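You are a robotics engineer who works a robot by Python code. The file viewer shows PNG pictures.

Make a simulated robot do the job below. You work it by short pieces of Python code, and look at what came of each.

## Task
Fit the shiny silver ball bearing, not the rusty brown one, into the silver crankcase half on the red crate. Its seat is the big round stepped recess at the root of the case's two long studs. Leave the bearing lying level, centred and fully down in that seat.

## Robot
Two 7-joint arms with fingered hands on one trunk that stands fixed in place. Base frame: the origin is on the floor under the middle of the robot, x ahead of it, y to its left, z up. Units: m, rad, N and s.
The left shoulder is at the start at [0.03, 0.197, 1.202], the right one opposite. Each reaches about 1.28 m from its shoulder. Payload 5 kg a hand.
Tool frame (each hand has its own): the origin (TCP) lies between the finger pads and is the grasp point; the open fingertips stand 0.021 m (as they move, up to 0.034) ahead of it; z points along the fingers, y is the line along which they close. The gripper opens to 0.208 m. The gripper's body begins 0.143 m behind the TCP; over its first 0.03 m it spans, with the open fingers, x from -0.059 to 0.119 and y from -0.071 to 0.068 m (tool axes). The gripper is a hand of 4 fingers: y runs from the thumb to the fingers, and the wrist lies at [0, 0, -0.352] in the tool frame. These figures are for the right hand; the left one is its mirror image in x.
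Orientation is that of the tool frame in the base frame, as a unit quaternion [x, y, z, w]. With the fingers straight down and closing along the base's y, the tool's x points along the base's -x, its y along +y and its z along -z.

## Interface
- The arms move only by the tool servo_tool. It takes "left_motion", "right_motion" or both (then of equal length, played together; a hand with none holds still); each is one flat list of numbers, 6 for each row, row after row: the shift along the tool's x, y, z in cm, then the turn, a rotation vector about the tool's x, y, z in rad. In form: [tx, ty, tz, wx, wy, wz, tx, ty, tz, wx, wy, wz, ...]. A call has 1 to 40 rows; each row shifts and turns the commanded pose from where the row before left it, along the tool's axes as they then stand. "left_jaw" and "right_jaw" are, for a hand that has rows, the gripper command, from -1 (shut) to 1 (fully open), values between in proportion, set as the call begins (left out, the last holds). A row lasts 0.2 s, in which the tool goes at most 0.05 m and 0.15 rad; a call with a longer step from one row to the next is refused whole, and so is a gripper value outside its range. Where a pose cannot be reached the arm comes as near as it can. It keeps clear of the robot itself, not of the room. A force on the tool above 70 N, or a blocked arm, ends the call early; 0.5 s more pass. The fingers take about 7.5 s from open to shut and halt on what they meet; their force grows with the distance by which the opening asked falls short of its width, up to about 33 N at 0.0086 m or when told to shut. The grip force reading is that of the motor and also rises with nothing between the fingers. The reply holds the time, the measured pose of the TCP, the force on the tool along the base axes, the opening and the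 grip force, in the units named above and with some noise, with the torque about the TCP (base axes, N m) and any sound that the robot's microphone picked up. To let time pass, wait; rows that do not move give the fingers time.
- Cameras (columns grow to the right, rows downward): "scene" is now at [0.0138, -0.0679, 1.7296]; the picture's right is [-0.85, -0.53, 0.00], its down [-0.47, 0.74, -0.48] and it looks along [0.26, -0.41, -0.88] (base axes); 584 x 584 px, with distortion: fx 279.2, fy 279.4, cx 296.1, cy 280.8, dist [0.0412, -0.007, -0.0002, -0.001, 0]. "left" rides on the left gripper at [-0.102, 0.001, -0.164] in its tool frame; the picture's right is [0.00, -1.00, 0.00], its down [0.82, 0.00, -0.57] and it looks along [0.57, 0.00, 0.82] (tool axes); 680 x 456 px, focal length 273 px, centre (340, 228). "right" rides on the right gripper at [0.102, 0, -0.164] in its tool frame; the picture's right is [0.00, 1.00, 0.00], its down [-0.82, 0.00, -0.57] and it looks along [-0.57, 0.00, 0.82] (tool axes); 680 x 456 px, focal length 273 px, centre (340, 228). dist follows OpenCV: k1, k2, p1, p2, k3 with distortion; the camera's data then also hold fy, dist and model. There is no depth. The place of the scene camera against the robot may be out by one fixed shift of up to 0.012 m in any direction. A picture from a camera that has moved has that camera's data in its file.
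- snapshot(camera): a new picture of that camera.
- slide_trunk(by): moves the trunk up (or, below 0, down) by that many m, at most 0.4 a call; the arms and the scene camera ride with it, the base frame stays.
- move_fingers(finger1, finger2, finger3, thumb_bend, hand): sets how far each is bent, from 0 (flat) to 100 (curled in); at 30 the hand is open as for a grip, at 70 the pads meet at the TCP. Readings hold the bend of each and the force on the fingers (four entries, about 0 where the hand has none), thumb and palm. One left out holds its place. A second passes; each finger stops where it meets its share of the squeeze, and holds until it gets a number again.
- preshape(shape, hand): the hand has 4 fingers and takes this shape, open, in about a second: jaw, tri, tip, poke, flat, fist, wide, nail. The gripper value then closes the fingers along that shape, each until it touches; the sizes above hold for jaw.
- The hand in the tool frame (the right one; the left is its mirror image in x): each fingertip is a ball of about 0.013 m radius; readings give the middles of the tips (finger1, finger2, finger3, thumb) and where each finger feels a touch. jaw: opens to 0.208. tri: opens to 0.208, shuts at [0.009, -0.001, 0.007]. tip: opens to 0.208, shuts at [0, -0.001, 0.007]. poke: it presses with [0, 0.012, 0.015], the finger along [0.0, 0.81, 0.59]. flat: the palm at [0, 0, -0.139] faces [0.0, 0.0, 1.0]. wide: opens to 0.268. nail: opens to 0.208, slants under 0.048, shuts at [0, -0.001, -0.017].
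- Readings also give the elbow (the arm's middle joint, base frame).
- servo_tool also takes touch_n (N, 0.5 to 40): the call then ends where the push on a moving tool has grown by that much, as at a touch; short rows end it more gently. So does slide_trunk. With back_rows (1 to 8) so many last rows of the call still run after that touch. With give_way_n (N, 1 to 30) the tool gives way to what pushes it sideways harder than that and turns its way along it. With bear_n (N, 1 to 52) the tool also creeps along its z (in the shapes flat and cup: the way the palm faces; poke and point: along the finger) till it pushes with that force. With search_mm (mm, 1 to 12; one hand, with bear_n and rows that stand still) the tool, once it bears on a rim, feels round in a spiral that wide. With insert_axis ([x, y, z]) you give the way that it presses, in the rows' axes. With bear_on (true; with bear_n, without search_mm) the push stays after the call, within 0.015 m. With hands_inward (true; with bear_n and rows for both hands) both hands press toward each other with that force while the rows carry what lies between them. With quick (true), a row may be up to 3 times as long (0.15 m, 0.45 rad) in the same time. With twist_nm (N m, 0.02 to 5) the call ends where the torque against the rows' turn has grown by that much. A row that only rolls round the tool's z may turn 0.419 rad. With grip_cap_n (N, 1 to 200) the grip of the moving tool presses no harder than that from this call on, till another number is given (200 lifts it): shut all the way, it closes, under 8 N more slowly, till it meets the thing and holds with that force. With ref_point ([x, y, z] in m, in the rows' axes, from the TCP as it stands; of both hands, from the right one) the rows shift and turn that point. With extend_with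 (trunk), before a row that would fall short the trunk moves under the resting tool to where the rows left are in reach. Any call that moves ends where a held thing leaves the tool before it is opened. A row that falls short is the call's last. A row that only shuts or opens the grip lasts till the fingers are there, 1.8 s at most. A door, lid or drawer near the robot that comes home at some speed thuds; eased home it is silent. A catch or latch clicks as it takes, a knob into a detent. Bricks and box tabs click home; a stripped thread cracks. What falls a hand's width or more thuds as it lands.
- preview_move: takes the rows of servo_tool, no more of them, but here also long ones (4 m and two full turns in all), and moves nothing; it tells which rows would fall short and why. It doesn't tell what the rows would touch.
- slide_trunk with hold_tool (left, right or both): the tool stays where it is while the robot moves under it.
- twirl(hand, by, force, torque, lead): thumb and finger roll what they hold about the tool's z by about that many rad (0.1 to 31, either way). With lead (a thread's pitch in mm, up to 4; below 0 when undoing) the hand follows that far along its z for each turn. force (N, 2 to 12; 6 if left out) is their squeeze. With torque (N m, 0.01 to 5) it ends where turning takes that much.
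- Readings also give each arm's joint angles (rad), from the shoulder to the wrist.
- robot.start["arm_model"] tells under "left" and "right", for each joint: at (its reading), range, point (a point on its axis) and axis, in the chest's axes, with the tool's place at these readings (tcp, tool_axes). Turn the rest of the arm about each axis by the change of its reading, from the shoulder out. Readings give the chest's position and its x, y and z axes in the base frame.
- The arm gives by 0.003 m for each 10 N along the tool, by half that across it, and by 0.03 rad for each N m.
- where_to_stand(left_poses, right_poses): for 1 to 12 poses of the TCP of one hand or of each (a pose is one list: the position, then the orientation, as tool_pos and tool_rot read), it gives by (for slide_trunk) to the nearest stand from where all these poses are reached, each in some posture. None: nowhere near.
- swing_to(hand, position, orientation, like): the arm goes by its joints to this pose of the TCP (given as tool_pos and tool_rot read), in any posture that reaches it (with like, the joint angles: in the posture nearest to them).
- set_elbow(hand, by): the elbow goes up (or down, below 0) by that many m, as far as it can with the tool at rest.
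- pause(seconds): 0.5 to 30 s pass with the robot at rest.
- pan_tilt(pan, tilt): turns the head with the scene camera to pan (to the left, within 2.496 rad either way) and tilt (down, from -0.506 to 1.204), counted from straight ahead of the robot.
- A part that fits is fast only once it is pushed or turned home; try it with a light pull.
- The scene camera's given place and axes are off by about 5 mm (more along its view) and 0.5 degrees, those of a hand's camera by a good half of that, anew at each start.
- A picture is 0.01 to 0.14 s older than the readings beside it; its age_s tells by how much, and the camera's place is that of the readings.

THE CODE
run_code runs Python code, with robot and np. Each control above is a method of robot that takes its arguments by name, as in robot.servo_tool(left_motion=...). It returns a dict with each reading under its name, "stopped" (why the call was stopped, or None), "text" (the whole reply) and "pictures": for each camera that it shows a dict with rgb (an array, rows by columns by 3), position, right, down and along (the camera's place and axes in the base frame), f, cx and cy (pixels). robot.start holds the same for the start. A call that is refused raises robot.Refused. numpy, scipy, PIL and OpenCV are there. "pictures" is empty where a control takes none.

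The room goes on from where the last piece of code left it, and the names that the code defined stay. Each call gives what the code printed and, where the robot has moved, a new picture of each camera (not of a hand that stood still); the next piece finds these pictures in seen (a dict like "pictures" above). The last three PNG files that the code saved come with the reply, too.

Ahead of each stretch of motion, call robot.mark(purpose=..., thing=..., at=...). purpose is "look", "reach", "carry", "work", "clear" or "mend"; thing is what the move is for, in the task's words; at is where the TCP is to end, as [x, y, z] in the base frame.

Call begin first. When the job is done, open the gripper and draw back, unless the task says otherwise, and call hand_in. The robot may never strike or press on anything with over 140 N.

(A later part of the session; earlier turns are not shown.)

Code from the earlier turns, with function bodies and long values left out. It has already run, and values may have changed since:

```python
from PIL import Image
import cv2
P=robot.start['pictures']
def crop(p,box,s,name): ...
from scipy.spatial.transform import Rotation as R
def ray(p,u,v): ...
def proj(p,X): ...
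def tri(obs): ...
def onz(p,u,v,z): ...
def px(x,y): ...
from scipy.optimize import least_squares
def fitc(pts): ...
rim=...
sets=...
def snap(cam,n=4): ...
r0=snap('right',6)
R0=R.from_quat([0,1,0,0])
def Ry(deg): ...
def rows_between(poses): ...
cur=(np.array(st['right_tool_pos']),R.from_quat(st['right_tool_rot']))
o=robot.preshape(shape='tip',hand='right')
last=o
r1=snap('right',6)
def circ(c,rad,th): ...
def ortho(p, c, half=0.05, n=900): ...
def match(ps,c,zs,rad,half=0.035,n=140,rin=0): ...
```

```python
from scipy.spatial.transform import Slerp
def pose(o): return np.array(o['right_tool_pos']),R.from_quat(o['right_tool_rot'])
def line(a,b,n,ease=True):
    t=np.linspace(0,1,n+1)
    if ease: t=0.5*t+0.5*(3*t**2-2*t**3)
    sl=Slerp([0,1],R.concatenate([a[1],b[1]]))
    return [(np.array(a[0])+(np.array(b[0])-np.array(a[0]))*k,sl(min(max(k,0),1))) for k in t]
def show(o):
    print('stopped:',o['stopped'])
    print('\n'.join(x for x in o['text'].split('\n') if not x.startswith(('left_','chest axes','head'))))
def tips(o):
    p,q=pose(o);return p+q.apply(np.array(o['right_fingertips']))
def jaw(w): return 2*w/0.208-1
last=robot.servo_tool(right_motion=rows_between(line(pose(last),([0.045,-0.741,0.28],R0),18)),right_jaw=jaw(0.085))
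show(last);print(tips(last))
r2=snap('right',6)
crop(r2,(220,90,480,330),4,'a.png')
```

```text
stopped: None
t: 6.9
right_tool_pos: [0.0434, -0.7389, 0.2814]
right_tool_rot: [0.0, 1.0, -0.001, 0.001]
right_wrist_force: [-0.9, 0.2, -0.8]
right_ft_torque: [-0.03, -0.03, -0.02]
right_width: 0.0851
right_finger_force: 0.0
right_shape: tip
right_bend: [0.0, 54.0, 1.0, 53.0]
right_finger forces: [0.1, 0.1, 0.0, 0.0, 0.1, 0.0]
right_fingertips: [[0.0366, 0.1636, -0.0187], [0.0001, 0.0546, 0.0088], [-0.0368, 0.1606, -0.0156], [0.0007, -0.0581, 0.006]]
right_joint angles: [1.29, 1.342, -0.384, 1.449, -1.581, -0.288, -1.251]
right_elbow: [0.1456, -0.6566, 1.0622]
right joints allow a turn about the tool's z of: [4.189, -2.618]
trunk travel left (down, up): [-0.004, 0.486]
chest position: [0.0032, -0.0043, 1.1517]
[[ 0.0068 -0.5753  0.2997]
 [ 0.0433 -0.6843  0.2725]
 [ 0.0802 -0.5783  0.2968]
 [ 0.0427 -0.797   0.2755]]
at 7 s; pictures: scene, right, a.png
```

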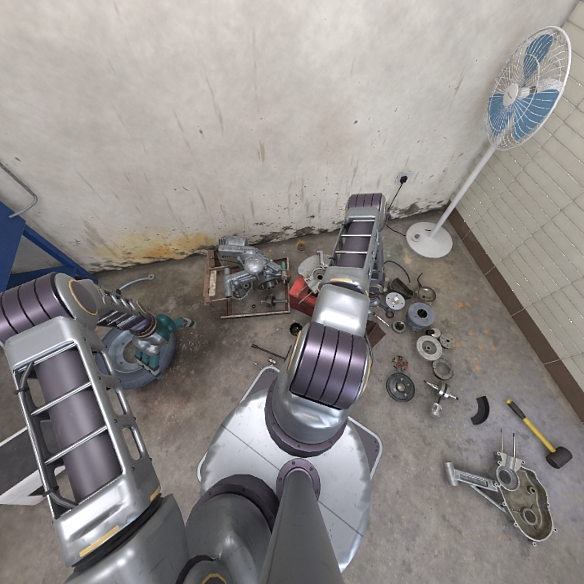

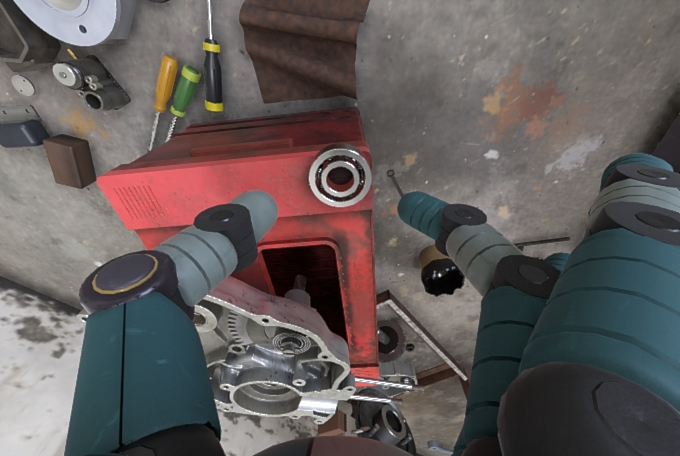

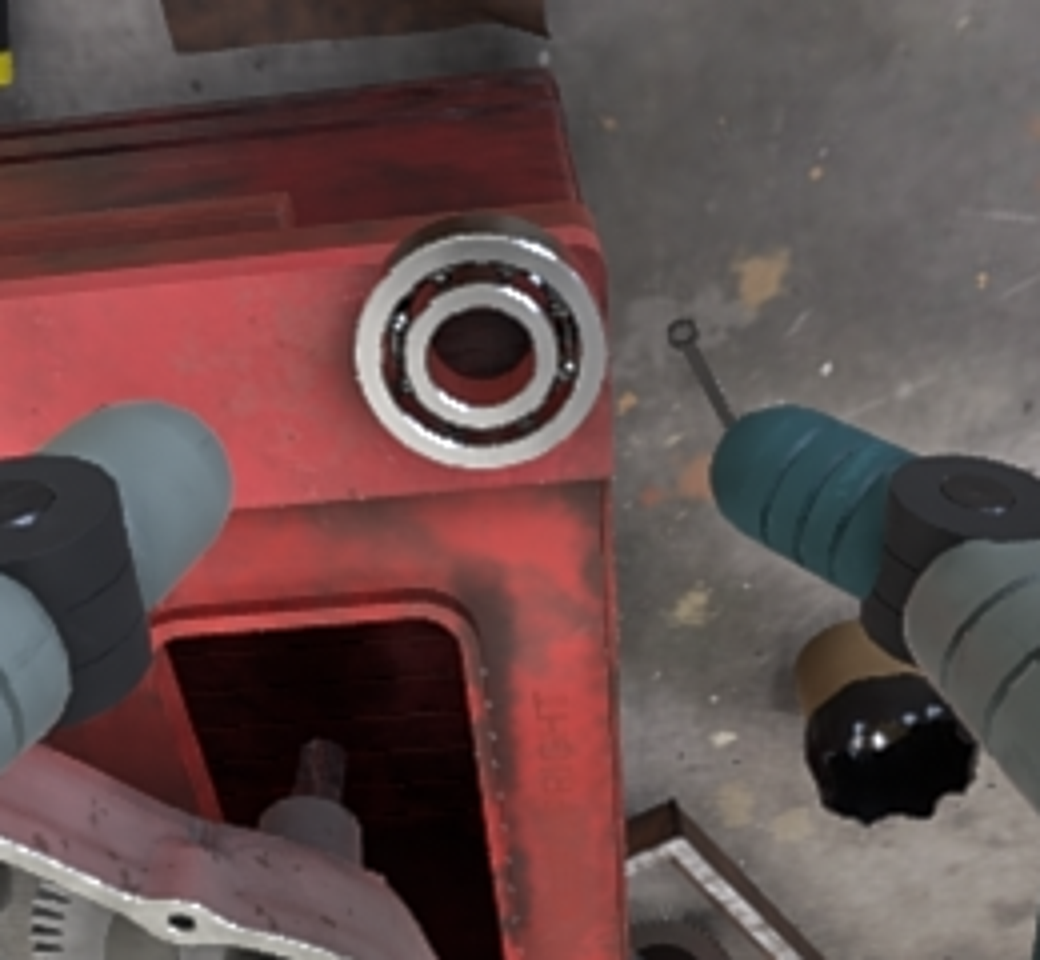

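```python
match([r2,r0],onz(r2,340.3,177.5,0.23),np.arange(0.215,0.24,0.005),0.029)
match([r2,r1],onz(r2,340.3,177.5,0.23),np.arange(0.215,0.24,0.005),0.029)
print('crate text patch')
match([r2,r0],onz(r2,140,200,0.21),np.arange(0.195,0.225,0.005),0.033)
Image.fromarray(np.hstack([ortho(p,[0.045,-0.740,0.227],0.045,450) for p in (r0,r1,r2)])).save('a.png')
p,q=pose(last)
def tool_at_x(pic,u,v,x,pq):
    o,d=ray(pic,u,v);o=pq[1].inv().apply(o-pq[0]);d=pq[1].inv().apply(d);return o+d*(x-o[0])/d[0]
for n,(u,v,x) in dict(fk1=(464.5,213,0.014),fk2=(533,273,0.016),tk1=(224,216,0.016),tk2=(123,272,0.022),ftip=(416,209.5,0),ttip=(257,211,0)).items():
    print(n,tool_at_x(r2,u,v,x,(p,q)))
print(proj(r2,tips(last)))
Image.fromarray(np.hstack([ortho(p,[0.32,-0.81,0.283],0.1,500) for p in (r0,r1,r2)])).save('b.png')
s2=snap('scene',8);crop(s2,(280,235,345,325),11,'c.png')
```

```text
0.215 [ 0.0462 -0.7404  0.215 ] 0.736 shift y,x [0.     0.0015] scale 0.99405 0.98117185
0.22 [ 0.0439 -0.7404  0.22  ] 0.547 shift y,x [-0.0003  0.0024] scale 1.0027689 0.98949736
0.225 [ 0.0417 -0.7403  0.225 ] 0.354 shift y,x [-0.0006  0.0033] scale 1.0120316 0.9975006
0.23 [ 0.0394 -0.7403  0.23  ] 0.173 shift y,x [-0.0009  0.0042] scale 1.0210342 1.0056732
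0.235 [ 0.0371 -0.7403  0.235 ] 0.004 shift y,x [-0.0352  0.0694] scale 3.564729 -0.36298227
0.215 [ 0.0462 -0.7404  0.215 ] 0.584 shift y,x [0.0007 0.0022] scale 0.9943659 0.9886185
0.22 [ 0.0439 -0.7404  0.22  ] 0.45 shift y,x [0.0004 0.0029] scale 1.002087 0.995432
0.225 [ 0.0417 -0.7403  0.225 ] 0.323 shift y,x [0.0001 0.0036] scale 1.0097624 1.002059
0.23 [ 0.0394 -0.7403  0.23  ] 0.198 shift y,x [-0.0003  0.0043] scale 1.0175215 1.0090405
0.235 [ 0.0371 -0.7403  0.235 ] 0.067 shift y,x [-0.0092  0.0105] scale 1.4512091 0.8061861
crate text patch
0.195 [ 0.0804 -0.9515  0.195 ] 0.327 shift y,x [ 0.0273 -0.0033] scale -0.036979713 0.2238262
0.2 [ 0.0776 -0.9473  0.2   ] 0.127 shift y,x [ 0.0048 -0.0004] scale 1.157513 1.0276552
0.205 [ 0.0748 -0.9431  0.205 ] 0.605 shift y,x [0.0002 0.0021] scale 0.9945789 0.98784596
0.21 [ 0.0721 -0.9389  0.21  ] 0.187 shift y,x [-0.0017  0.0032] scale 0.9977166 0.9912397
0.215 [ 0.0693 -0.9347  0.215 ] 0.373 shift y,x [0.0011 0.0031] scale 1.0060273 1.0319397
0.22 [ 0.0665 -0.9305  0.22  ] 0.205 shift y,x [-0.0009  0.0046] scale 1.0187483 1.0163708
fk1 [ 0.014   0.0749 -0.023 ]
fk2 [ 0.016   0.0847 -0.0772]
tk1 [ 0.016  -0.0702 -0.0289]
tk2 [ 0.022  -0.0924 -0.0823]
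ftip [0.     0.0536 0.0046]
ttip [ 0.     -0.0615  0.0031]
[[625.6209 175.262 ]
 [416.0769 206.4689]
 [559.2197 265.9289]
 [262.4621 208.1345]]
at 7 s; pictures: a.png, b.png, c.png
```

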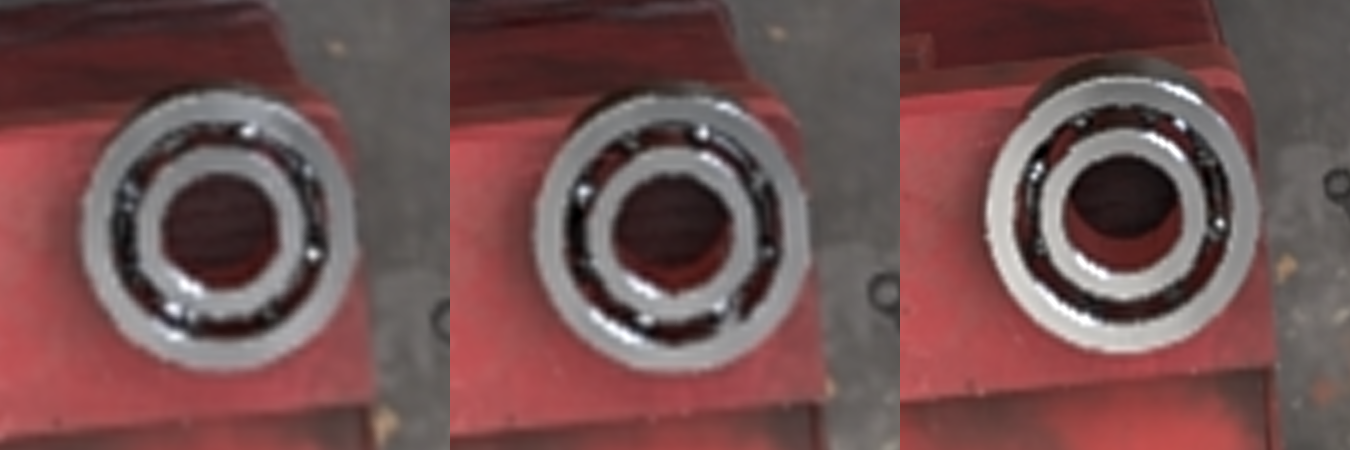

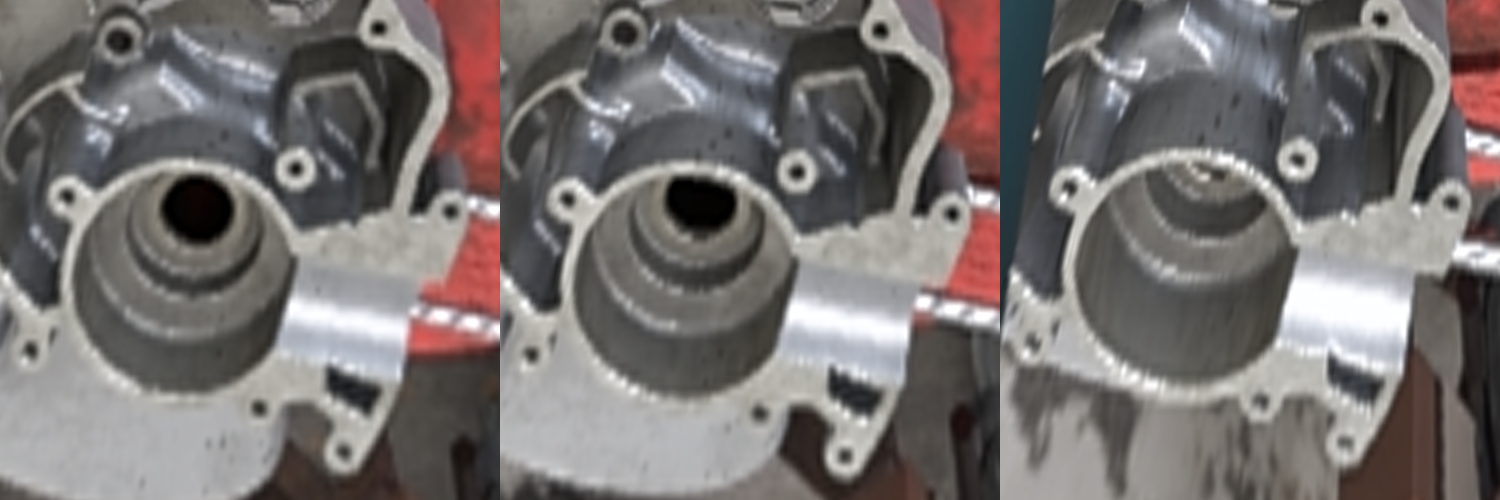

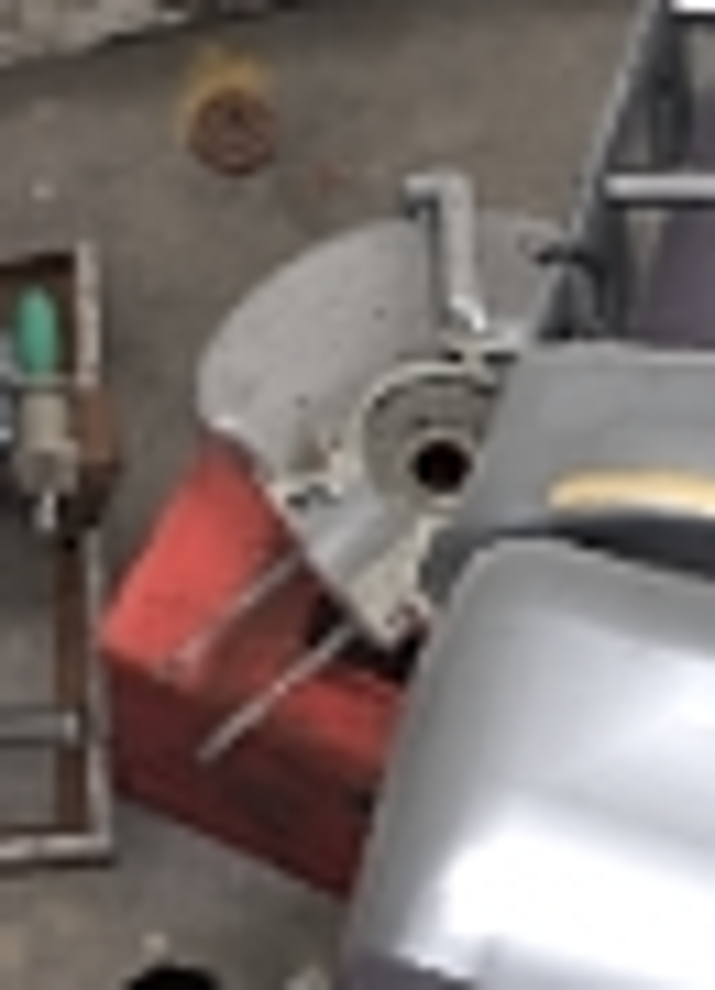

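```python
from scipy.sparse import lil_matrix
sift=cv2.SIFT_create(contrastThreshold=0.012)
def feats(p):
    if '_f' not in p:
        g=cv2.resize(cv2.cvtColor(p['rgb'],cv2.COLOR_RGB2GRAY),None,fx=2,fy=2,interpolation=cv2.INTER_CUBIC)
        k,d=sift.detectAndCompute(g,None);p['_f']=((np.array([a.pt for a in k])+0.25)/2,d)
    return p['_f']
def camR(p): return R.from_matrix(np.stack([p['right'],p['down'],p['along']],1))
def tracks(ps,tol=0.004):
    par={}
    def find(a):
        while par.setdefault(a,a)!=a: a=par[a]
        return a
    for i in range(len(ps)):
        for j in range(i+1,len(ps)):
            (k1,d1),(k2,d2)=feats(ps[i]),feats(ps[j])
            for m,n in cv2.BFMatcher().knnMatch(d1,d2,k=2):
                if m.distance<0.7*n.distance:
                    X,e=tri([(ps[i],*k1[m.queryIdx]),(ps[j],*k2[m.trainIdx])])
                    if max(e)<tol and -0.1<X[2]<0.32: par[find((i,m.queryIdx))]=find((j,m.trainIdx))
    G={}
    for a in list(par): G.setdefault(find(a),[]).append(a)
    return [[(i,*feats(ps[i])[0][k]) for i,k in g] for g in G.values() if len({i for i,_ in g})==len(g)>1]
def adj(p,x):
    Rc=camR(p);q=dict(p);q['position']=p['position']+Rc.apply(x[:3]);M=(Rc*R.from_rotvec(x[3:])).as_matrix()
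    q['right'],q['down'],q['along']=M.T;return q
def bundle(ps,T,floor=True,sp=0.0007,sr=0.002):
    n=len(ps);UV=np.full((len(T),n,2),np.nan)
    for k,t in enumerate(T):
        for i,u,v in t: UV[k,i]=u,v
    V=~np.isnan(UV[...,0]);UV0=np.nan_to_num(UV)
    def solve(x):
        qs=[adj(p,x[:6]+x[6+6*i:12+6*i]) for i,p in enumerate(ps)]
        A=np.zeros((len(T),3,3));b=np.zeros((len(T),3))
        for i,q in enumerate(qs):
            d=q['along']+((UV0[:,i,:1]-q['cx'])*q['right']+(UV0[:,i,1:]-q['cy'])*q['down'])/q['f'];d/=np.linalg.norm(d,axis=1)[:,None]
            M=(np.eye(3)-d[:,:,None]*d[:,None,:])*V[:,i,None,None];A+=M;b+=M@q['position']
        X=np.linalg.solve(A+1e-12*np.eye(3),b[...,None])[...,0]
        E=np.stack([proj(q,X) for q in qs],1)-UV0
        return qs,X,E*V[...,None]
    x=np.zeros(6+6*n);fl=np.zeros(len(T),bool)
    pr=np.r_[[0.003]*3,[0.005]*3,([sp]*3+[sr]*3)*n]
    for it in range(3):
        def f(x):
            qs,X,E=solve(x);e=np.r_[E[V].ravel()/0.25,X[fl,2]/0.006]
            return np.r_[np.sign(e)*np.sqrt(np.log1p(e*e)),x/pr]
        x=least_squares(f,x,x_scale=pr).x
        qs,X,E=solve(x)
        if floor: fl=(np.abs(X[:,2])<0.015)&(V.sum(1)>=min(3,n))
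    print('mount',x[:6],'\nper view',x[6:].reshape(-1,6),'\nmed err',np.median(np.abs(E[V])),'floor',fl.sum(),np.median(X[fl,2]) if fl.any() else '')
    return qs,X,V
T=tracks([r0,r1,r2]);print(len(T))
qs,X,V=bundle([r0,r1,r2],T)
match([qs[2],qs[0]],onz(qs[2],340.3,177.5,0.23),np.arange(0.205,0.235,0.005),0.029)
match([qs[2],qs[1]],onz(qs[2],340.3,177.5,0.23),np.arange(0.205,0.235,0.005),0.029)
m=(V.sum(1)==3)&(X[:,2]>0.15);print(X[m][np.argsort(X[m][:,0])])
```

```text
2136
mount [ 0.     -0.0021  0.003   0.0059  0.0002 -0.0012] 
per view [[ 0.0005  0.0002 -0.0007  0.0005 -0.0005 -0.0006]
 [-0.0006 -0.0008 -0.0001  0.0008  0.0007  0.0001]
 [ 0.0001  0.0005  0.001  -0.0003 -0.0002  0.0003]] 
med err 0.03668577721057886 floor 392 -0.00017359689847607426
0.205 [ 0.0482 -0.7404  0.205 ] 0.663 shift y,x [ 0.0005 -0.0016] scale 0.98478514 0.9702891
0.21 [ 0.046  -0.7404  0.21  ] 0.827 shift y,x [ 0.0002 -0.0007] scale 0.99346906 0.98348963
0.215 [ 0.0438 -0.7403  0.215 ] 0.899 shift y,x [-0.      0.0002] scale 1.0034045 0.99379426
0.22 [ 0.0415 -0.7403  0.22  ] 0.802 shift y,x [-0.0003  0.0011] scale 1.0130613 1.0023341
0.225 [ 0.0393 -0.7403  0.225 ] 0.589 shift y,x [-0.0007  0.002 ] scale 1.0224557 1.0114694
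0.23 [ 0.0371 -0.7403  0.23  ] 0.365 shift y,x [-0.001   0.0029] scale 1.0331043 1.0208851
0.205 [ 0.0482 -0.7404  0.205 ] 0.712 shift y,x [ 0.0007 -0.0013] scale 0.9861862 0.98393023
0.21 [ 0.046  -0.7404  0.21  ] 0.856 shift y,x [ 0.0004 -0.0006] scale 0.9937587 0.99136204
0.215 [ 0.0438 -0.7403  0.215 ] 0.922 shift y,x [0.0001 0.0001] scale 1.0013453 0.99773014
0.22 [ 0.0415 -0.7403  0.22  ] 0.854 shift y,x [-0.0003  0.0008] scale 1.008735 1.0048691
0.225 [ 0.0393 -0.7403  0.225 ] 0.681 shift y,x [-0.0006  0.0016] scale 1.0165092 1.0120773
0.23 [ 0.0371 -0.7403  0.23  ] 0.485 shift y,x [-0.001   0.0023] scale 1.0246822 1.0200759
[[ 0.0309 -0.7645  0.1861]
 [ 0.042  -0.898   0.1622]
 [ 0.0469 -0.7397  0.2112]
 [ 0.0487 -0.788   0.2007]
 [ 0.0743 -0.8929  0.1997]
 [ 0.1264 -0.7304  0.1924]
 [ 0.1332 -0.7496  0.1991]
 [ 0.1733 -0.7277  0.1949]
 [ 0.178  -0.7189  0.1925]
 [ 0.2105 -0.732   0.1858]
 [ 0.2673 -0.8844  0.2586]
 [ 0.2774 -0.8796  0.2578]
 [ 0.2785 -0.8495  0.2553]
 [ 0.2809 -0.8399  0.2536]
 [ 0.2809 -0.8399  0.2536]
 [ 0.2816 -0.8447  0.2552]
 [ 0.2969 -0.8886  0.2752]
 [ 0.3023 -0.8767  0.2751]
 [ 0.3031 -0.7854  0.2756]
 [ 0.3044 -0.7402  0.2718]
 [ 0.309  -0.7675  0.2744]
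 [ 0.309  -0.7675  0.2744]
 [ 0.314  -0.885   0.2747]
 [ 0.3393 -0.78    0.2702]
 [ 0.3489 -0.6931  0.1911]
 [ 0.3582 -0.694   0.193 ]
 [ 0.3626 -0.6896  0.1931]
 [ 0.3739 -0.7757  0.2745]
 [ 0.376  -0.7489  0.2776]
 [ 0.3801 -0.7628  0.2744]
 [ 0.603  -0.5988  0.234 ]]
at 7 s; pictures: none, as the robot has not moved
```

```python
q0,q1,q2=qs
def c2(x,y): return 220+x/4,90+y/4
zt=0.214
print('outer',onz(q2,*c2(481,233),zt),onz(q2,*c2(481,468),zt),onz(q2,*c2(356,352),zt),onz(q2,*c2(606,352),zt))
print('bore',onz(q2,*c2(481,307),zt),onz(q2,*c2(481,406),zt),onz(q2,*c2(428,356),zt),onz(q2,*c2(535,356),zt))
for z in (0.202,0.2,0.198,0.196): print(z,onz(q2,*c2(481,379),z),onz(q2,*c2(481,213),z))
def px(x,y): return 260+x/7,250+y/7
c,e=fitc([onz(q0,*px(*q),0.275) for q in rim]);print('rim',c,e)
for k,v in sets.items():
    for z in (0.259,0.256,0.253,0.25,0.247):
        print(k,z,*fitc([onz(q0,*px(*q),z) for q in v]))
Image.fromarray(np.hstack([ortho(p,[0.335,-0.825,0.275],0.07,500) for p in qs])).save('b.png')
crop(r2,(300,135,380,215),11,'a.png')
crop(r2,(220,360,360,430),9,'c.png')
```

```text
outer [ 0.0175 -0.7403  0.214 ] [ 0.0749 -0.7405  0.214 ] [ 0.0447 -0.7686  0.214 ] [ 0.0448 -0.7121  0.214 ]
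bore [ 0.034  -0.7403  0.214 ] [ 0.0583 -0.7404  0.214 ] [ 0.0457 -0.7524  0.214 ] [ 0.0457 -0.7282  0.214 ]
0.202 [ 0.0571 -0.7405  0.202 ] [ 0.017  -0.7403  0.202 ]
0.2 [ 0.0581 -0.7405  0.2   ] [ 0.0177 -0.7403  0.2   ]
0.198 [ 0.059  -0.7405  0.198 ] [ 0.0183 -0.7404  0.198 ]
0.196 [ 0.06   -0.7405  0.196 ] [ 0.0189 -0.7404  0.196 ]
rim [ 0.3335 -0.8357  0.0448] 0.002804638696672475
floor1 0.259 [ 0.3352 -0.839   0.0429] 0.0012559847751312248
floor1 0.256 [ 0.3386 -0.8397  0.0433] 0.0012669831193505565
floor1 0.253 [ 0.342  -0.8404  0.0436] 0.0012779814638968837
floor1 0.25 [ 0.3455 -0.8411  0.044 ] 0.0012889798080540082
floor1 0.247 [ 0.3489 -0.8418  0.0444] 0.0012999781517035111
edge2 0.259 [ 0.3295 -0.8355  0.0285] 0.0006963451625393892
edge2 0.256 [ 0.3329 -0.8362  0.0288] 0.0007024428829676584
edge2 0.253 [ 0.3363 -0.8368  0.029 ] 0.0007085406032965869
edge2 0.25 [ 0.3397 -0.8375  0.0293] 0.0007146383236640574
edge2 0.247 [ 0.3431 -0.8381  0.0295] 0.0007207360441260427
floor2 0.259 [ 0.3227 -0.8349  0.0262] 0.000676674414521055
floor2 0.256 [ 0.3261 -0.8356  0.0264] 0.0006825998829930423
floor2 0.253 [ 0.3294 -0.8362  0.0266] 0.0006885253514309422
floor2 0.25 [ 0.3328 -0.8368  0.0268] 0.0006944508199801976
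floor2 0.247 [ 0.3361 -0.8375  0.0271] 0.0007003762885592277
hole 0.259 [ 0.3222 -0.8342  0.0152] 0.0009843968126649963
hole 0.256 [ 0.3255 -0.8348  0.0153] 0.000993016928338539
hole 0.253 [ 0.3288 -0.8354  0.0155] 0.0010016370440712238
hole 0.25 [ 0.3322 -0.8361  0.0156] 0.0010102571597625926
hole 0.247 [ 0.3355 -0.8367  0.0157] 0.0010188772755217422
at 7 s; pictures: b.png, a.png, c.png
```

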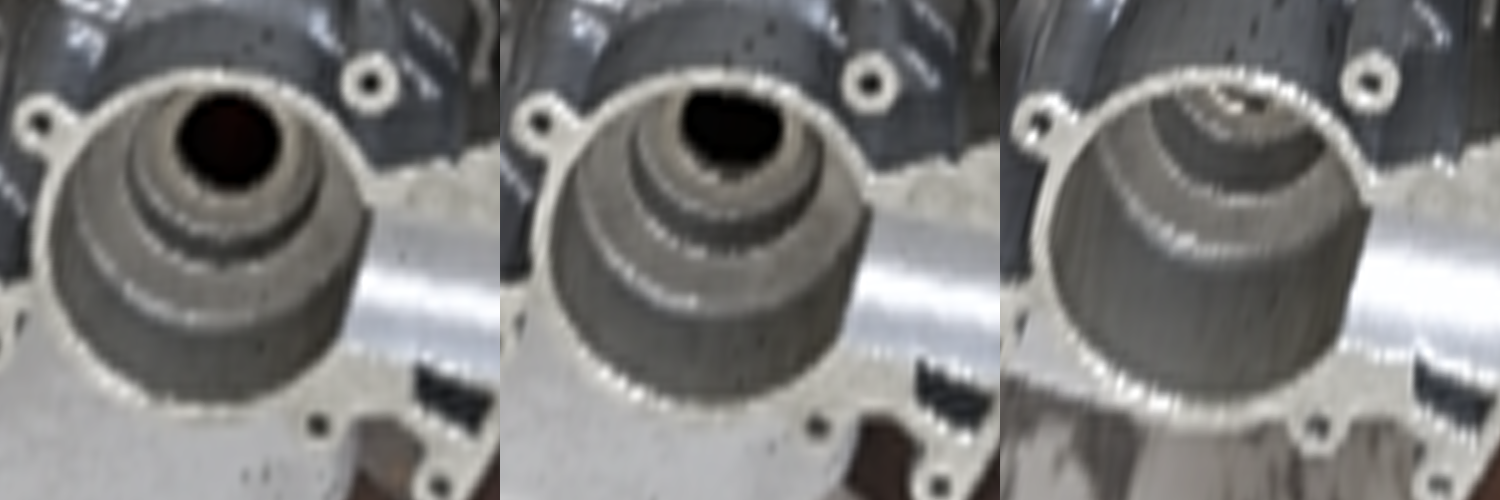

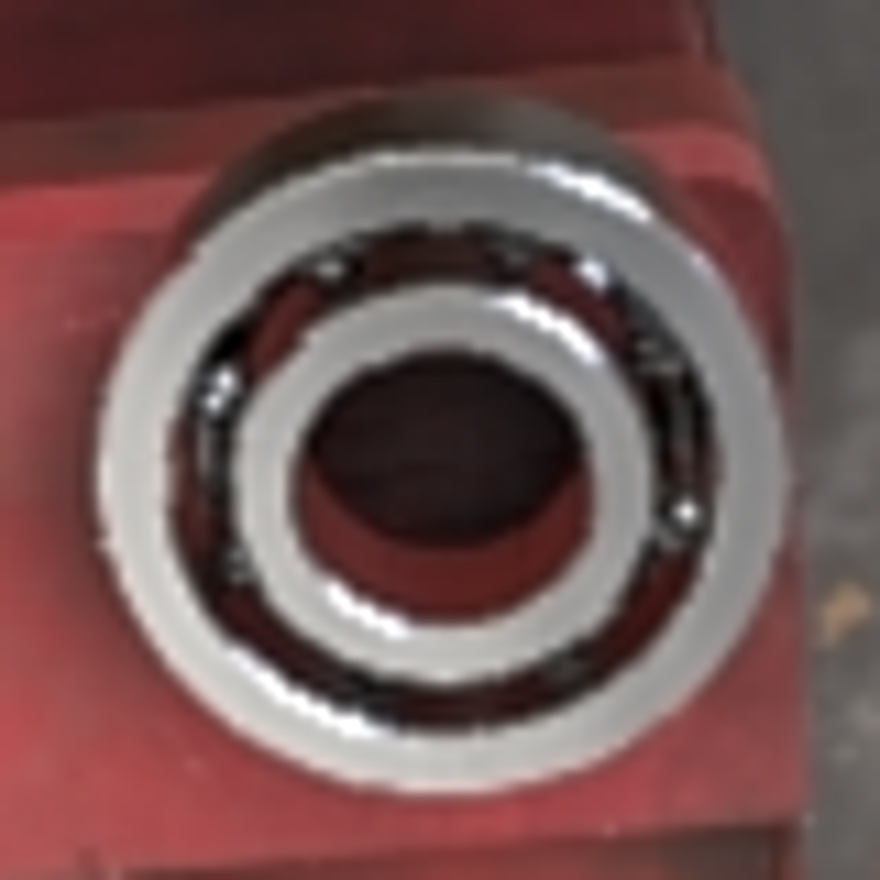

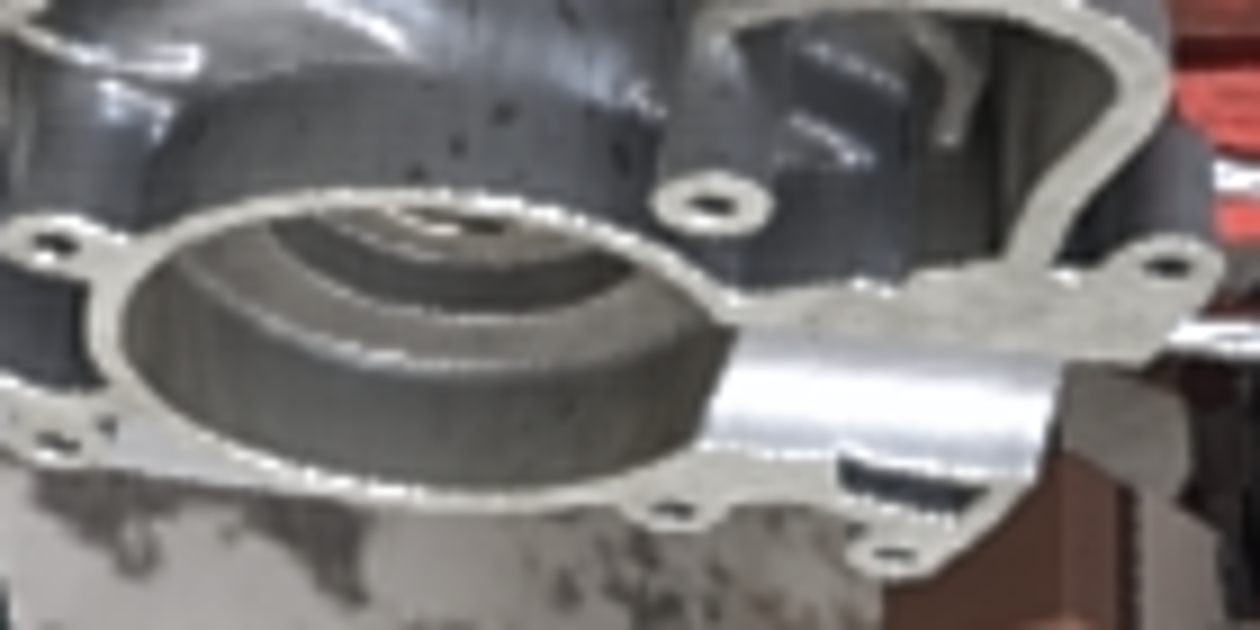

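```python
def grid(img,c,half,step=0.01):
    img=img.copy();n=img.shape[0]
    for k in np.arange(np.ceil((c[0]-half)/step),(c[0]+half)/step):
        y=int((k*step-c[0]+half)/(2*half)*(n-1));cv2.line(img,(0,y),(n,y),(0,255,255),1);cv2.putText(img,'%.2f'%(k*step),(2,y-2),0,0.45,(255,255,0),1)
    for k in np.arange(np.ceil((c[1]-half)/step),(c[1]+half)/step):
        x=int((k*step-c[1]+half)/(2*half)*(n-1));cv2.line(img,(x,0),(x,n),(0,255,255),1);cv2.putText(img,'%.2f'%(k*step),(x+2,12),0,0.45,(255,255,0),1)
    return img
c=[0.05,-0.745,0.2];Image.fromarray(grid(ortho(q2,c,0.06,960),c,0.06)).save('a.png')
l1=snap('left',8);crop(l1,(590,220,680,360),8,'b.png');crop(P['left'],(590,220,680,360),8,'c.png')
print(proj(q2,tips(last)))
```

```text
[[632.5307 178.5162]
 [417.4543 209.7942]
 [563.6163 270.5958]
 [260.8002 211.3687]]
at 7 s; pictures: a.png, b.png, c.png
```

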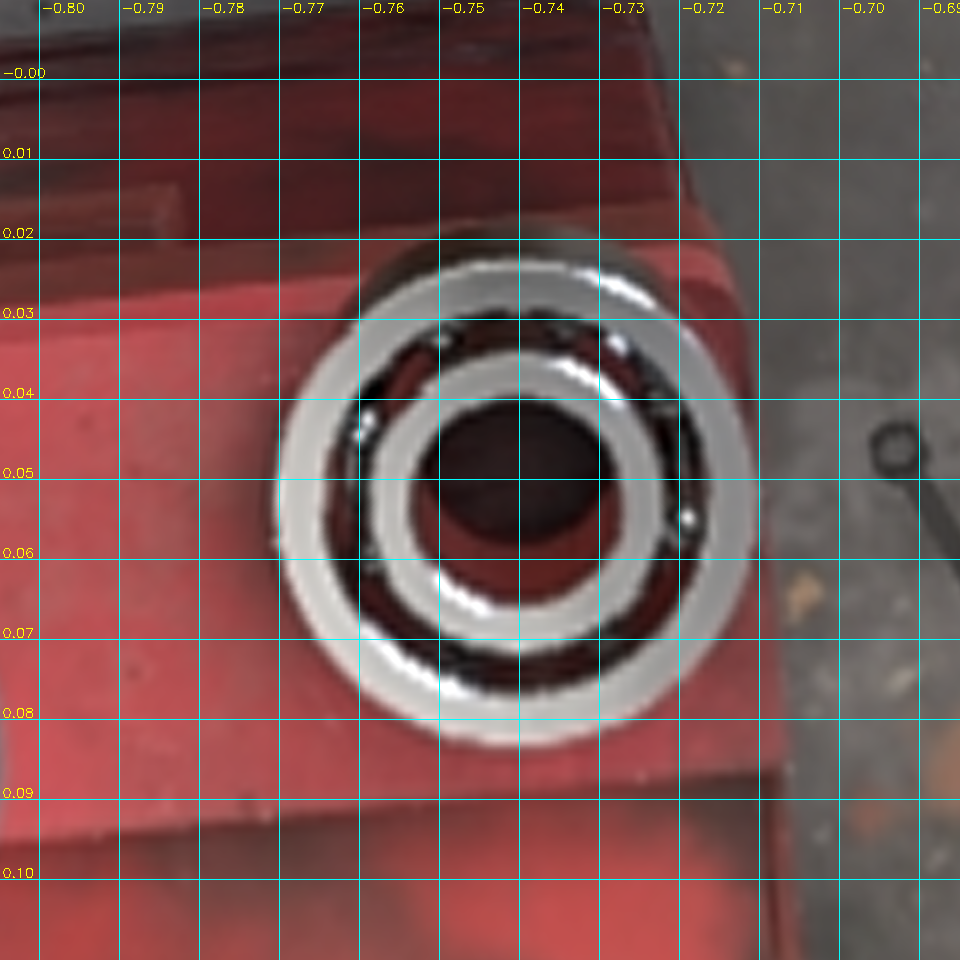

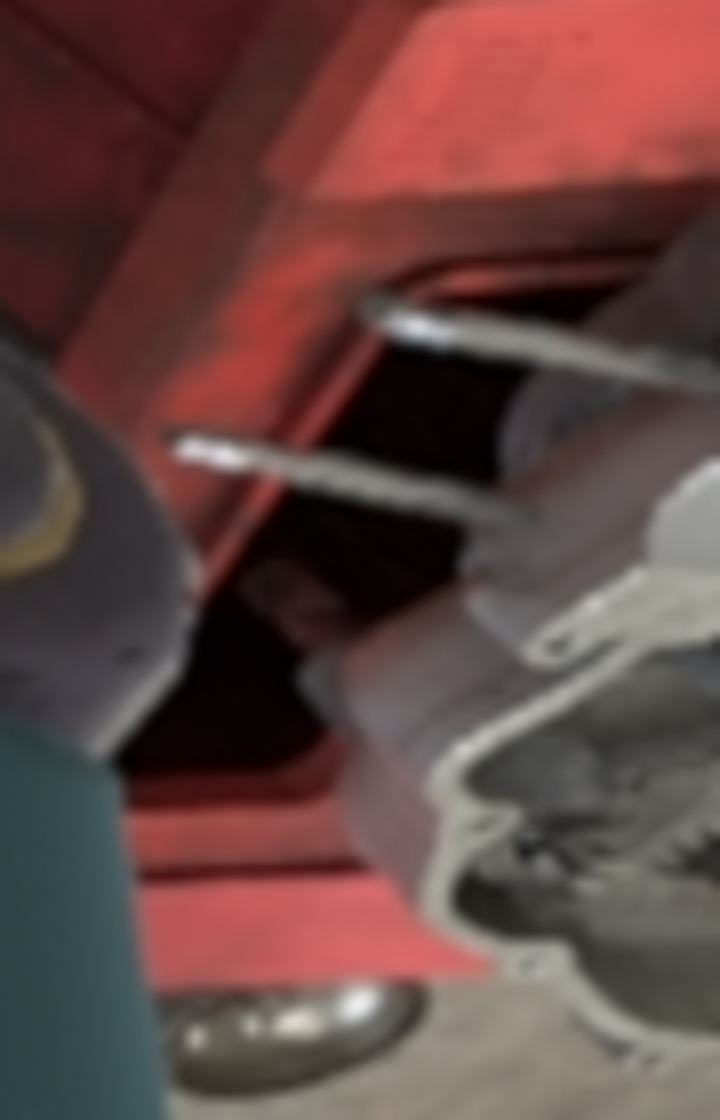

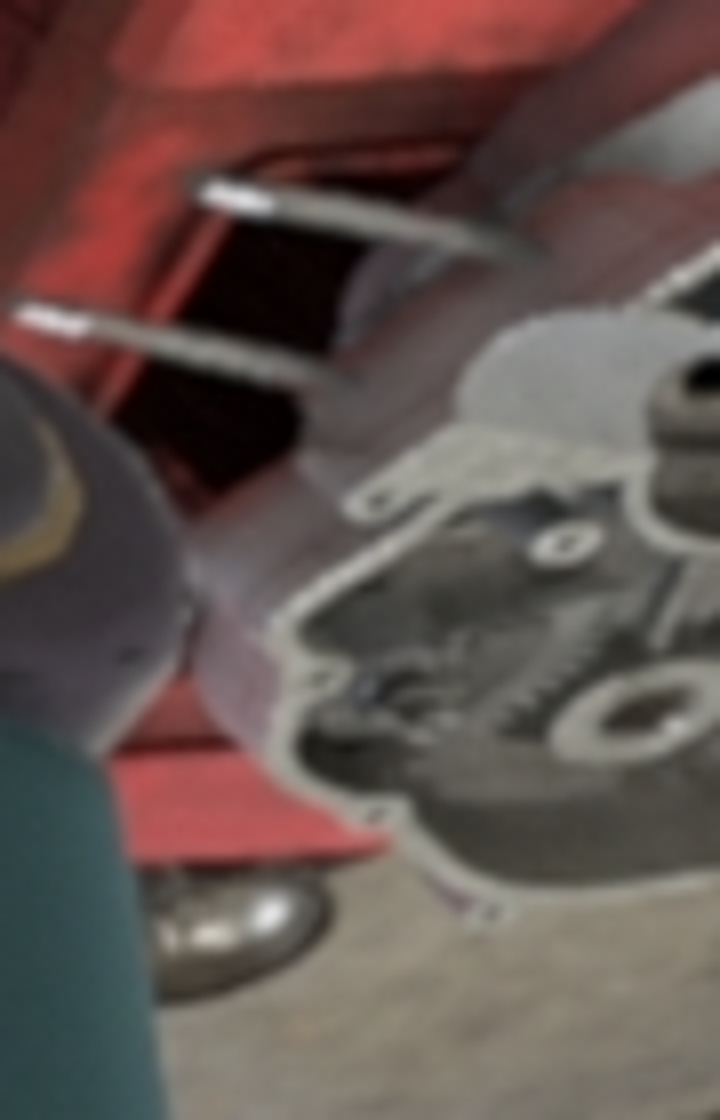

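```python
B=np.array([0.0462,-0.7404,0.214])
Rg=Ry(-35)*R.from_rotvec([-0.03,0,0])
print(Rg.apply([[0,0.0413,0.0085],[0,-0.0433,0.006]]))
robot.mark(purpose="reach",thing="shiny silver ball bearing",at=[0.0462,-0.7404,0.2193])
last=robot.servo_tool(right_motion=rows_between(line(pose(last),([B[0],B[1],0.220],Rg),12)),right_jaw=jaw(0.074),touch_n=5)
show(last);print(tips(last))
r3=snap('right',6)
crop(r3,(240,130,440,290),5,'a.png')
```

```text
[[ 0.0238  0.034  -0.0073]
 [-0.0247 -0.0353 -0.0073]]
stopped: None
t: 10.1
right_tool_pos: [0.0466, -0.7409, 0.2201]
right_tool_rot: [0.302, 0.953, 0.013, 0.004]
right_wrist_force: [-0.3, 0.2, 0.3]
right_ft_torque: [-0.06, 0.0, 0.02]
right_width: 0.0736
right_finger_force: 0.1
right_shape: tip
right_bend: [0.0, 56.0, 0.0, 56.0]
right_finger forces: [0.0, 0.1, 0.1, 0.0, 0.1, 0.0]
right_fingertips: [[0.0366, 0.1636, -0.0187], [-0.0009, 0.0504, 0.0089], [-0.0374, 0.1646, -0.0198], [-0.0005, -0.0518, 0.0045]]
right_joint angles: [1.258, 1.51, -0.49, 1.246, -1.677, -0.394, -0.415]
right_elbow: [0.1553, -0.6259, 0.9858]
right joints allow a turn about the tool's z of: [3.316, -3.316]
trunk travel left (down, up): [-0.004, 0.486]
chest position: [0.0033, -0.0044, 1.1517]
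[[ 0.1106 -0.5865  0.2433]
 [ 0.0765 -0.7     0.2126]
 [ 0.1716 -0.6284  0.2444]
 [ 0.0173 -0.7834  0.2142]]
at 10 s; pictures: scene, right, a.png
```

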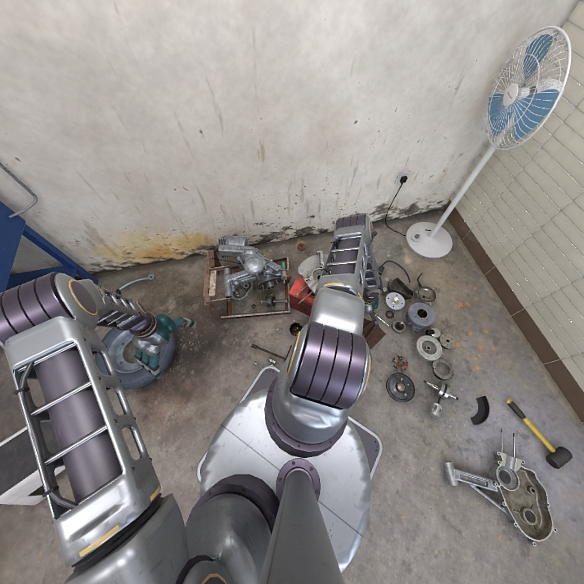

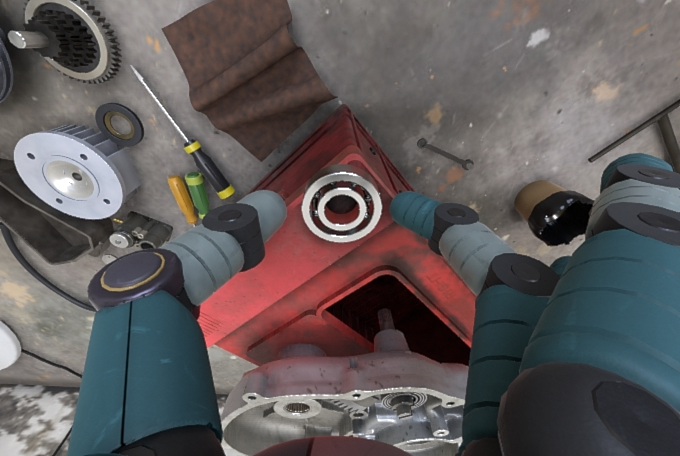

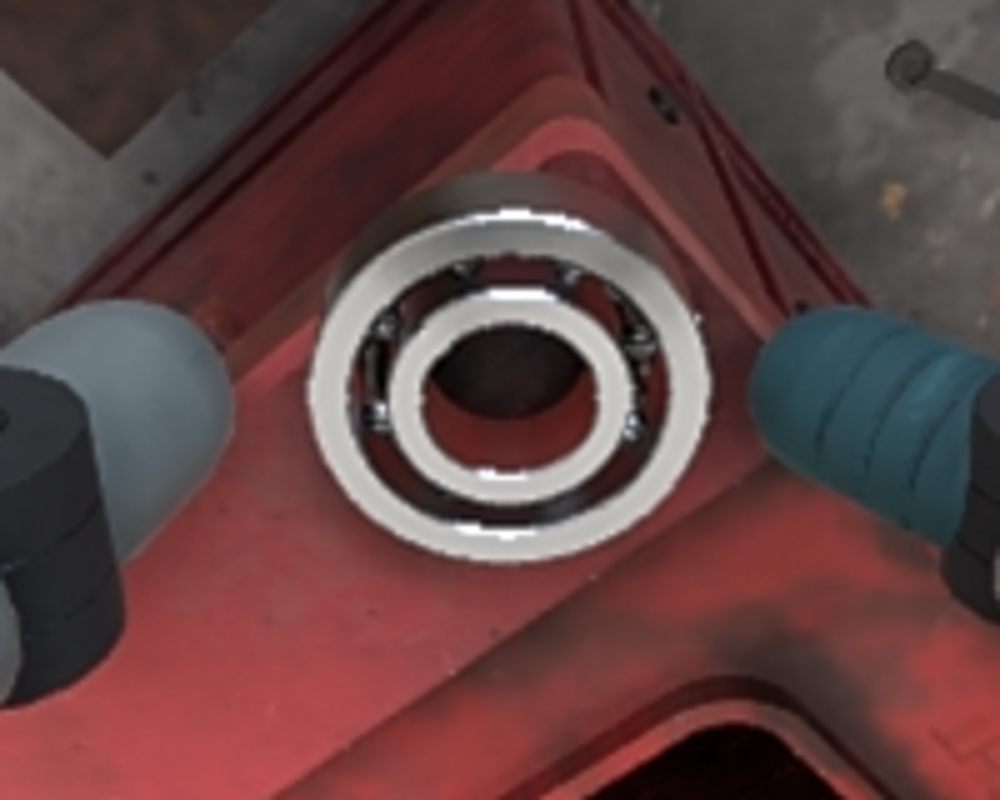

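```python
ps=[r0,r1,r2,r3];T=tracks(ps);print(len(T))
qs,X,V=bundle(ps,T)
for j in (0,2): match([qs[3],qs[j]],onz(qs[3],342,209.5,0.214),np.arange(0.208,0.221,0.003),0.028)
def c3(x,y): return 240+x/5,130+y/5
out=[(508,208),(400,240),(330,320),(307,395),(335,475),(410,540),(508,563),(610,540),(690,460),(712,385),(690,310),(620,240)]
p,q=pose(last)
for z in (0.212,0.214,0.216):
    cc,e=fitc([onz(qs[3],*c3(*a),z) for a in out]);print(z,cc,e,q.inv().apply(np.r_[cc[:2],z]-p))
print(proj(qs[3],tips(last)))
```

```text
2267
mount [ 0.0006 -0.0009  0.0045  0.0064  0.0007 -0.0009] 
per view [[ 0.0005  0.0001 -0.0007  0.0001 -0.0002 -0.0005]
 [-0.0005 -0.0008 -0.0002  0.0005  0.001   0.0002]
 [ 0.0002  0.0007  0.0008 -0.0006 -0.0001  0.0003]
 [-0.0001 -0.0001  0.0003  0.0011 -0.0006 -0.0001]] 
med err 0.03949329524566281 floor 482 -6.462064469581709e-05
0.208 [ 0.0506 -0.7412  0.208 ] 0.422 shift y,x [ 0.0025 -0.0017] scale 0.956614 0.9493821
0.211 [ 0.0491 -0.7402  0.211 ] 0.68 shift y,x [ 0.0013 -0.001 ] scale 0.9669902 0.9593318
0.214 [ 0.0476 -0.7393  0.214 ] 0.86 shift y,x [ 0.0002 -0.0003] scale 0.9794583 0.9709099
0.217 [ 0.046  -0.7383  0.217 ] 0.824 shift y,x [-0.0009  0.0004] scale 0.98693 0.9813586
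0.22 [ 0.0445 -0.7374  0.22  ] 0.586 shift y,x [-0.002   0.0011] scale 0.9977403 0.99399465
0.208 [ 0.0506 -0.7412  0.208 ] 0.591 shift y,x [ 0.0021 -0.0006] scale 0.97420764 0.97869664
0.211 [ 0.0491 -0.7402  0.211 ] 0.777 shift y,x [ 0.0012 -0.0005] scale 0.9766798 0.9832611
0.214 [ 0.0476 -0.7393  0.214 ] 0.907 shift y,x [ 0.0002 -0.0003] scale 0.98033094 0.98678005
0.217 [ 0.046  -0.7383  0.217 ] 0.883 shift y,x [-0.0007 -0.0002] scale 0.9852144 0.9922927
0.22 [ 0.0445 -0.7374  0.22  ] 0.709 shift y,x [-0.0016  0.    ] scale 0.9904084 0.99779713
0.212 [ 0.0492 -0.7402  0.029 ] 0.000650806075263733 [-0.0018  0.0018  0.0082]
0.214 [ 0.0482 -0.7396  0.0287] 0.0006431065774251433 [-0.0006  0.0018  0.0062]
0.216 [ 0.0472 -0.739   0.0283] 0.000635407079564377 [0.0006 0.0018 0.0042]
[[632.2721 174.9617]
 [409.5838 208.5609]
 [572.0592 273.0723]
 [266.2541 211.7645]]
at 10 s; pictures: none, as the robot has not moved
```

```python
last=robot.servo_tool(right_motion=[0.02,0.1,0.075]*2+[0]*6*6 if False else [0.02,0.1,0.075,0,0,0]*2+[0]*6*6,right_jaw=-1,grip_cap_n=10)
show(last);print(tips(last))
r4=snap('right',4)
crop(r4,(240,130,440,290),5,'a.png')
```

```text
stopped: None
t: 12.2
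right_tool_pos: [0.0468, -0.7371, 0.2187]
right_tool_rot: [0.301, 0.954, 0.014, 0.003]
right_wrist_force: [-2.7, 2.2, 0.3]
right_mean force: [-0.92, 1.04, 0.59]
right_ft_torque: [0.0, 0.12, 0.01]
right_width: 0.0548
right_finger_force: 10.3
right_shape: tip
right_bend: [17.0, 58.0, 17.0, 61.0]
right_finger forces: [0.1, 6.3, 0.0, 0.1, 5.2, 0.1]
right_fingertips: [[0.0364, 0.1372, -0.0006], [0.0001, 0.0436, 0.0081], [-0.0366, 0.1378, -0.0009], [0.0007, -0.0356, 0.005]]
right_touch: [-, [-0.0055, 0.041, 0.0195], -, [-0.0061, -0.0332, 0.0162]]
right_joint angles: [1.26, 1.508, -0.483, 1.253, -1.669, -0.387, -0.431]
right_elbow: [0.1553, -0.6259, 0.9858]
right joints allow a turn about the tool's z of: [3.316, -3.316]
trunk travel left (down, up): [-0.004, 0.486]
chest position: [0.0033, -0.0042, 1.1517]
[[ 0.0957 -0.6039  0.2233]
 [ 0.0718 -0.7012  0.2118]
 [ 0.1558 -0.6453  0.2234]
 [ 0.0259 -0.7657  0.2127]]
at 12 s; pictures: scene, right, a.png
```

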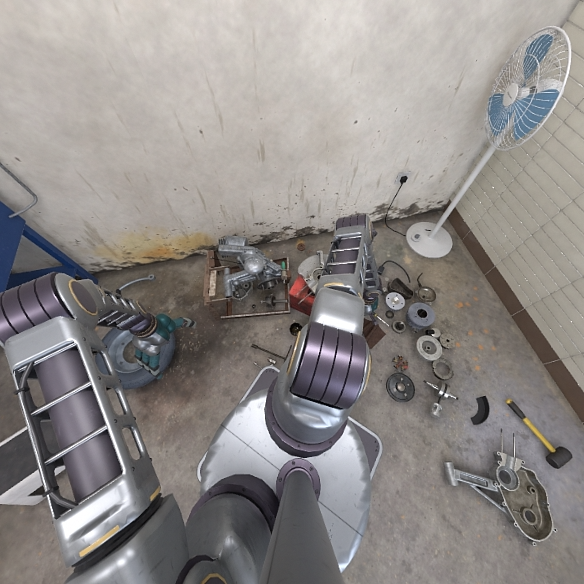

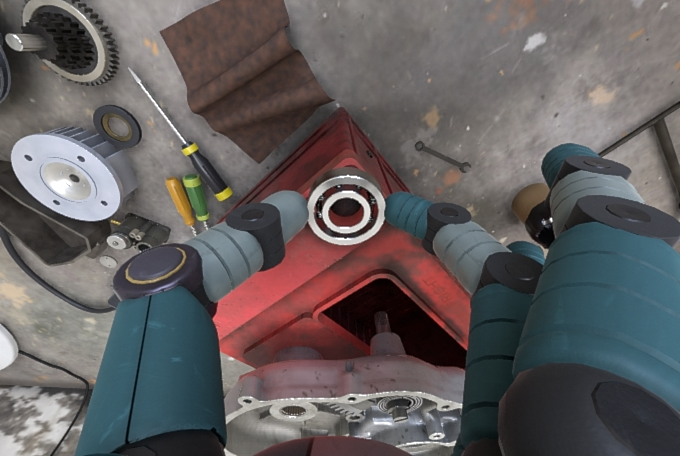

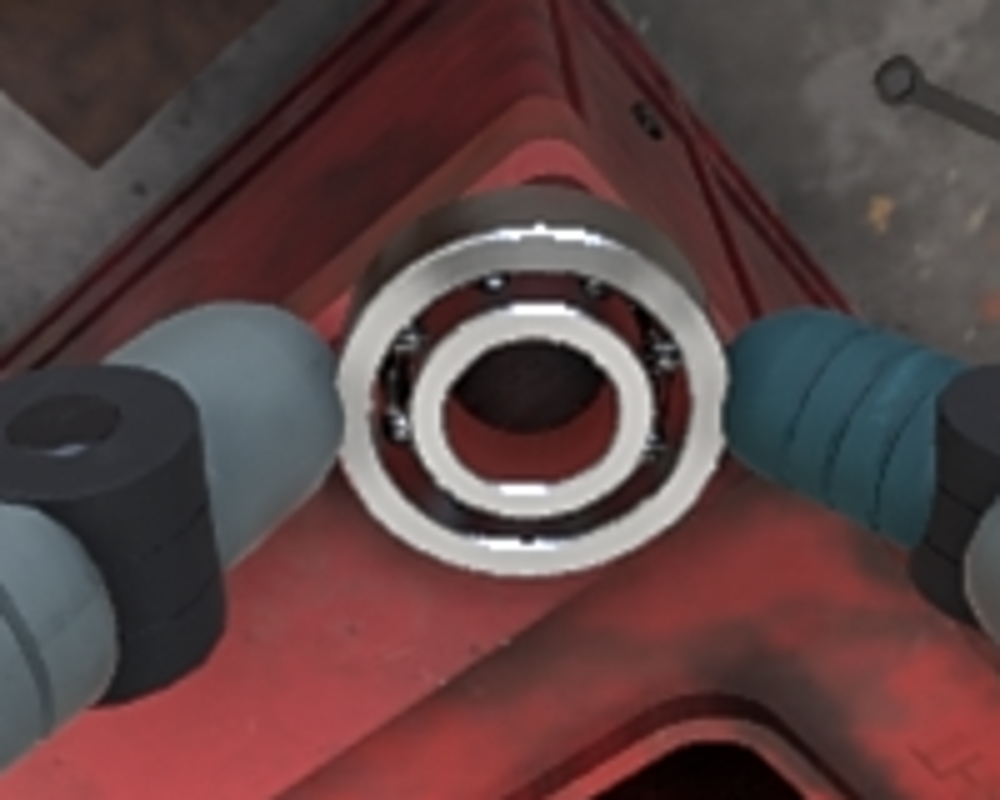

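```python
robot.mark(purpose="carry",thing="shiny silver ball bearing",at=[0.336,-0.825,0.28])
p,q=pose(last)
last=robot.servo_tool(right_motion=rows_between(line((p,q),(p+[0.002,-0.002,0.022],q),5)))
show(last);print(tips(last))
r5=snap('right',4)
crop(r5,(240,130,440,290),5,'a.png')
```

```text
stopped: None
t: 13.7
right_tool_pos: [0.0496, -0.7411, 0.2413]
right_tool_rot: [0.301, 0.954, 0.013, 0.005]
right_wrist_force: [0.0, -0.8, -1.3]
right_ft_torque: [0.03, 0.03, 0.01]
right_width: 0.0517
right_finger_force: 10.1
right_shape: tip
right_bend: [25.0, 59.0, 26.0, 62.0]
right_finger forces: [0.1, 7.5, 0.0, 0.1, 7.5, 0.1]
right_fingertips: [[0.0364, 0.1251, 0.0069], [-0.0002, 0.0427, 0.0084], [-0.0373, 0.124, 0.0059], [0.0001, -0.0351, 0.0047]]
right_touch: [-, [0.0, 0.0324, 0.0083], -, [0.0004, -0.0211, 0.0055]]
right_joint angles: [1.257, 1.454, -0.469, 1.314, -1.662, -0.379, -0.464]
right_elbow: [0.1602, -0.6367, 1.0121]
right joints allow a turn about the tool's z of: [3.316, -3.316]
trunk travel left (down, up): [-0.004, 0.486]
chest position: [0.0037, -0.0039, 1.1515]
[[ 0.0917 -0.6176  0.2378]
 [ 0.0744 -0.7061  0.2341]
 [ 0.1514 -0.6609  0.2389]
 [ 0.0295 -0.7697  0.2356]]
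at 14 s; pictures: scene, right, a.png
```

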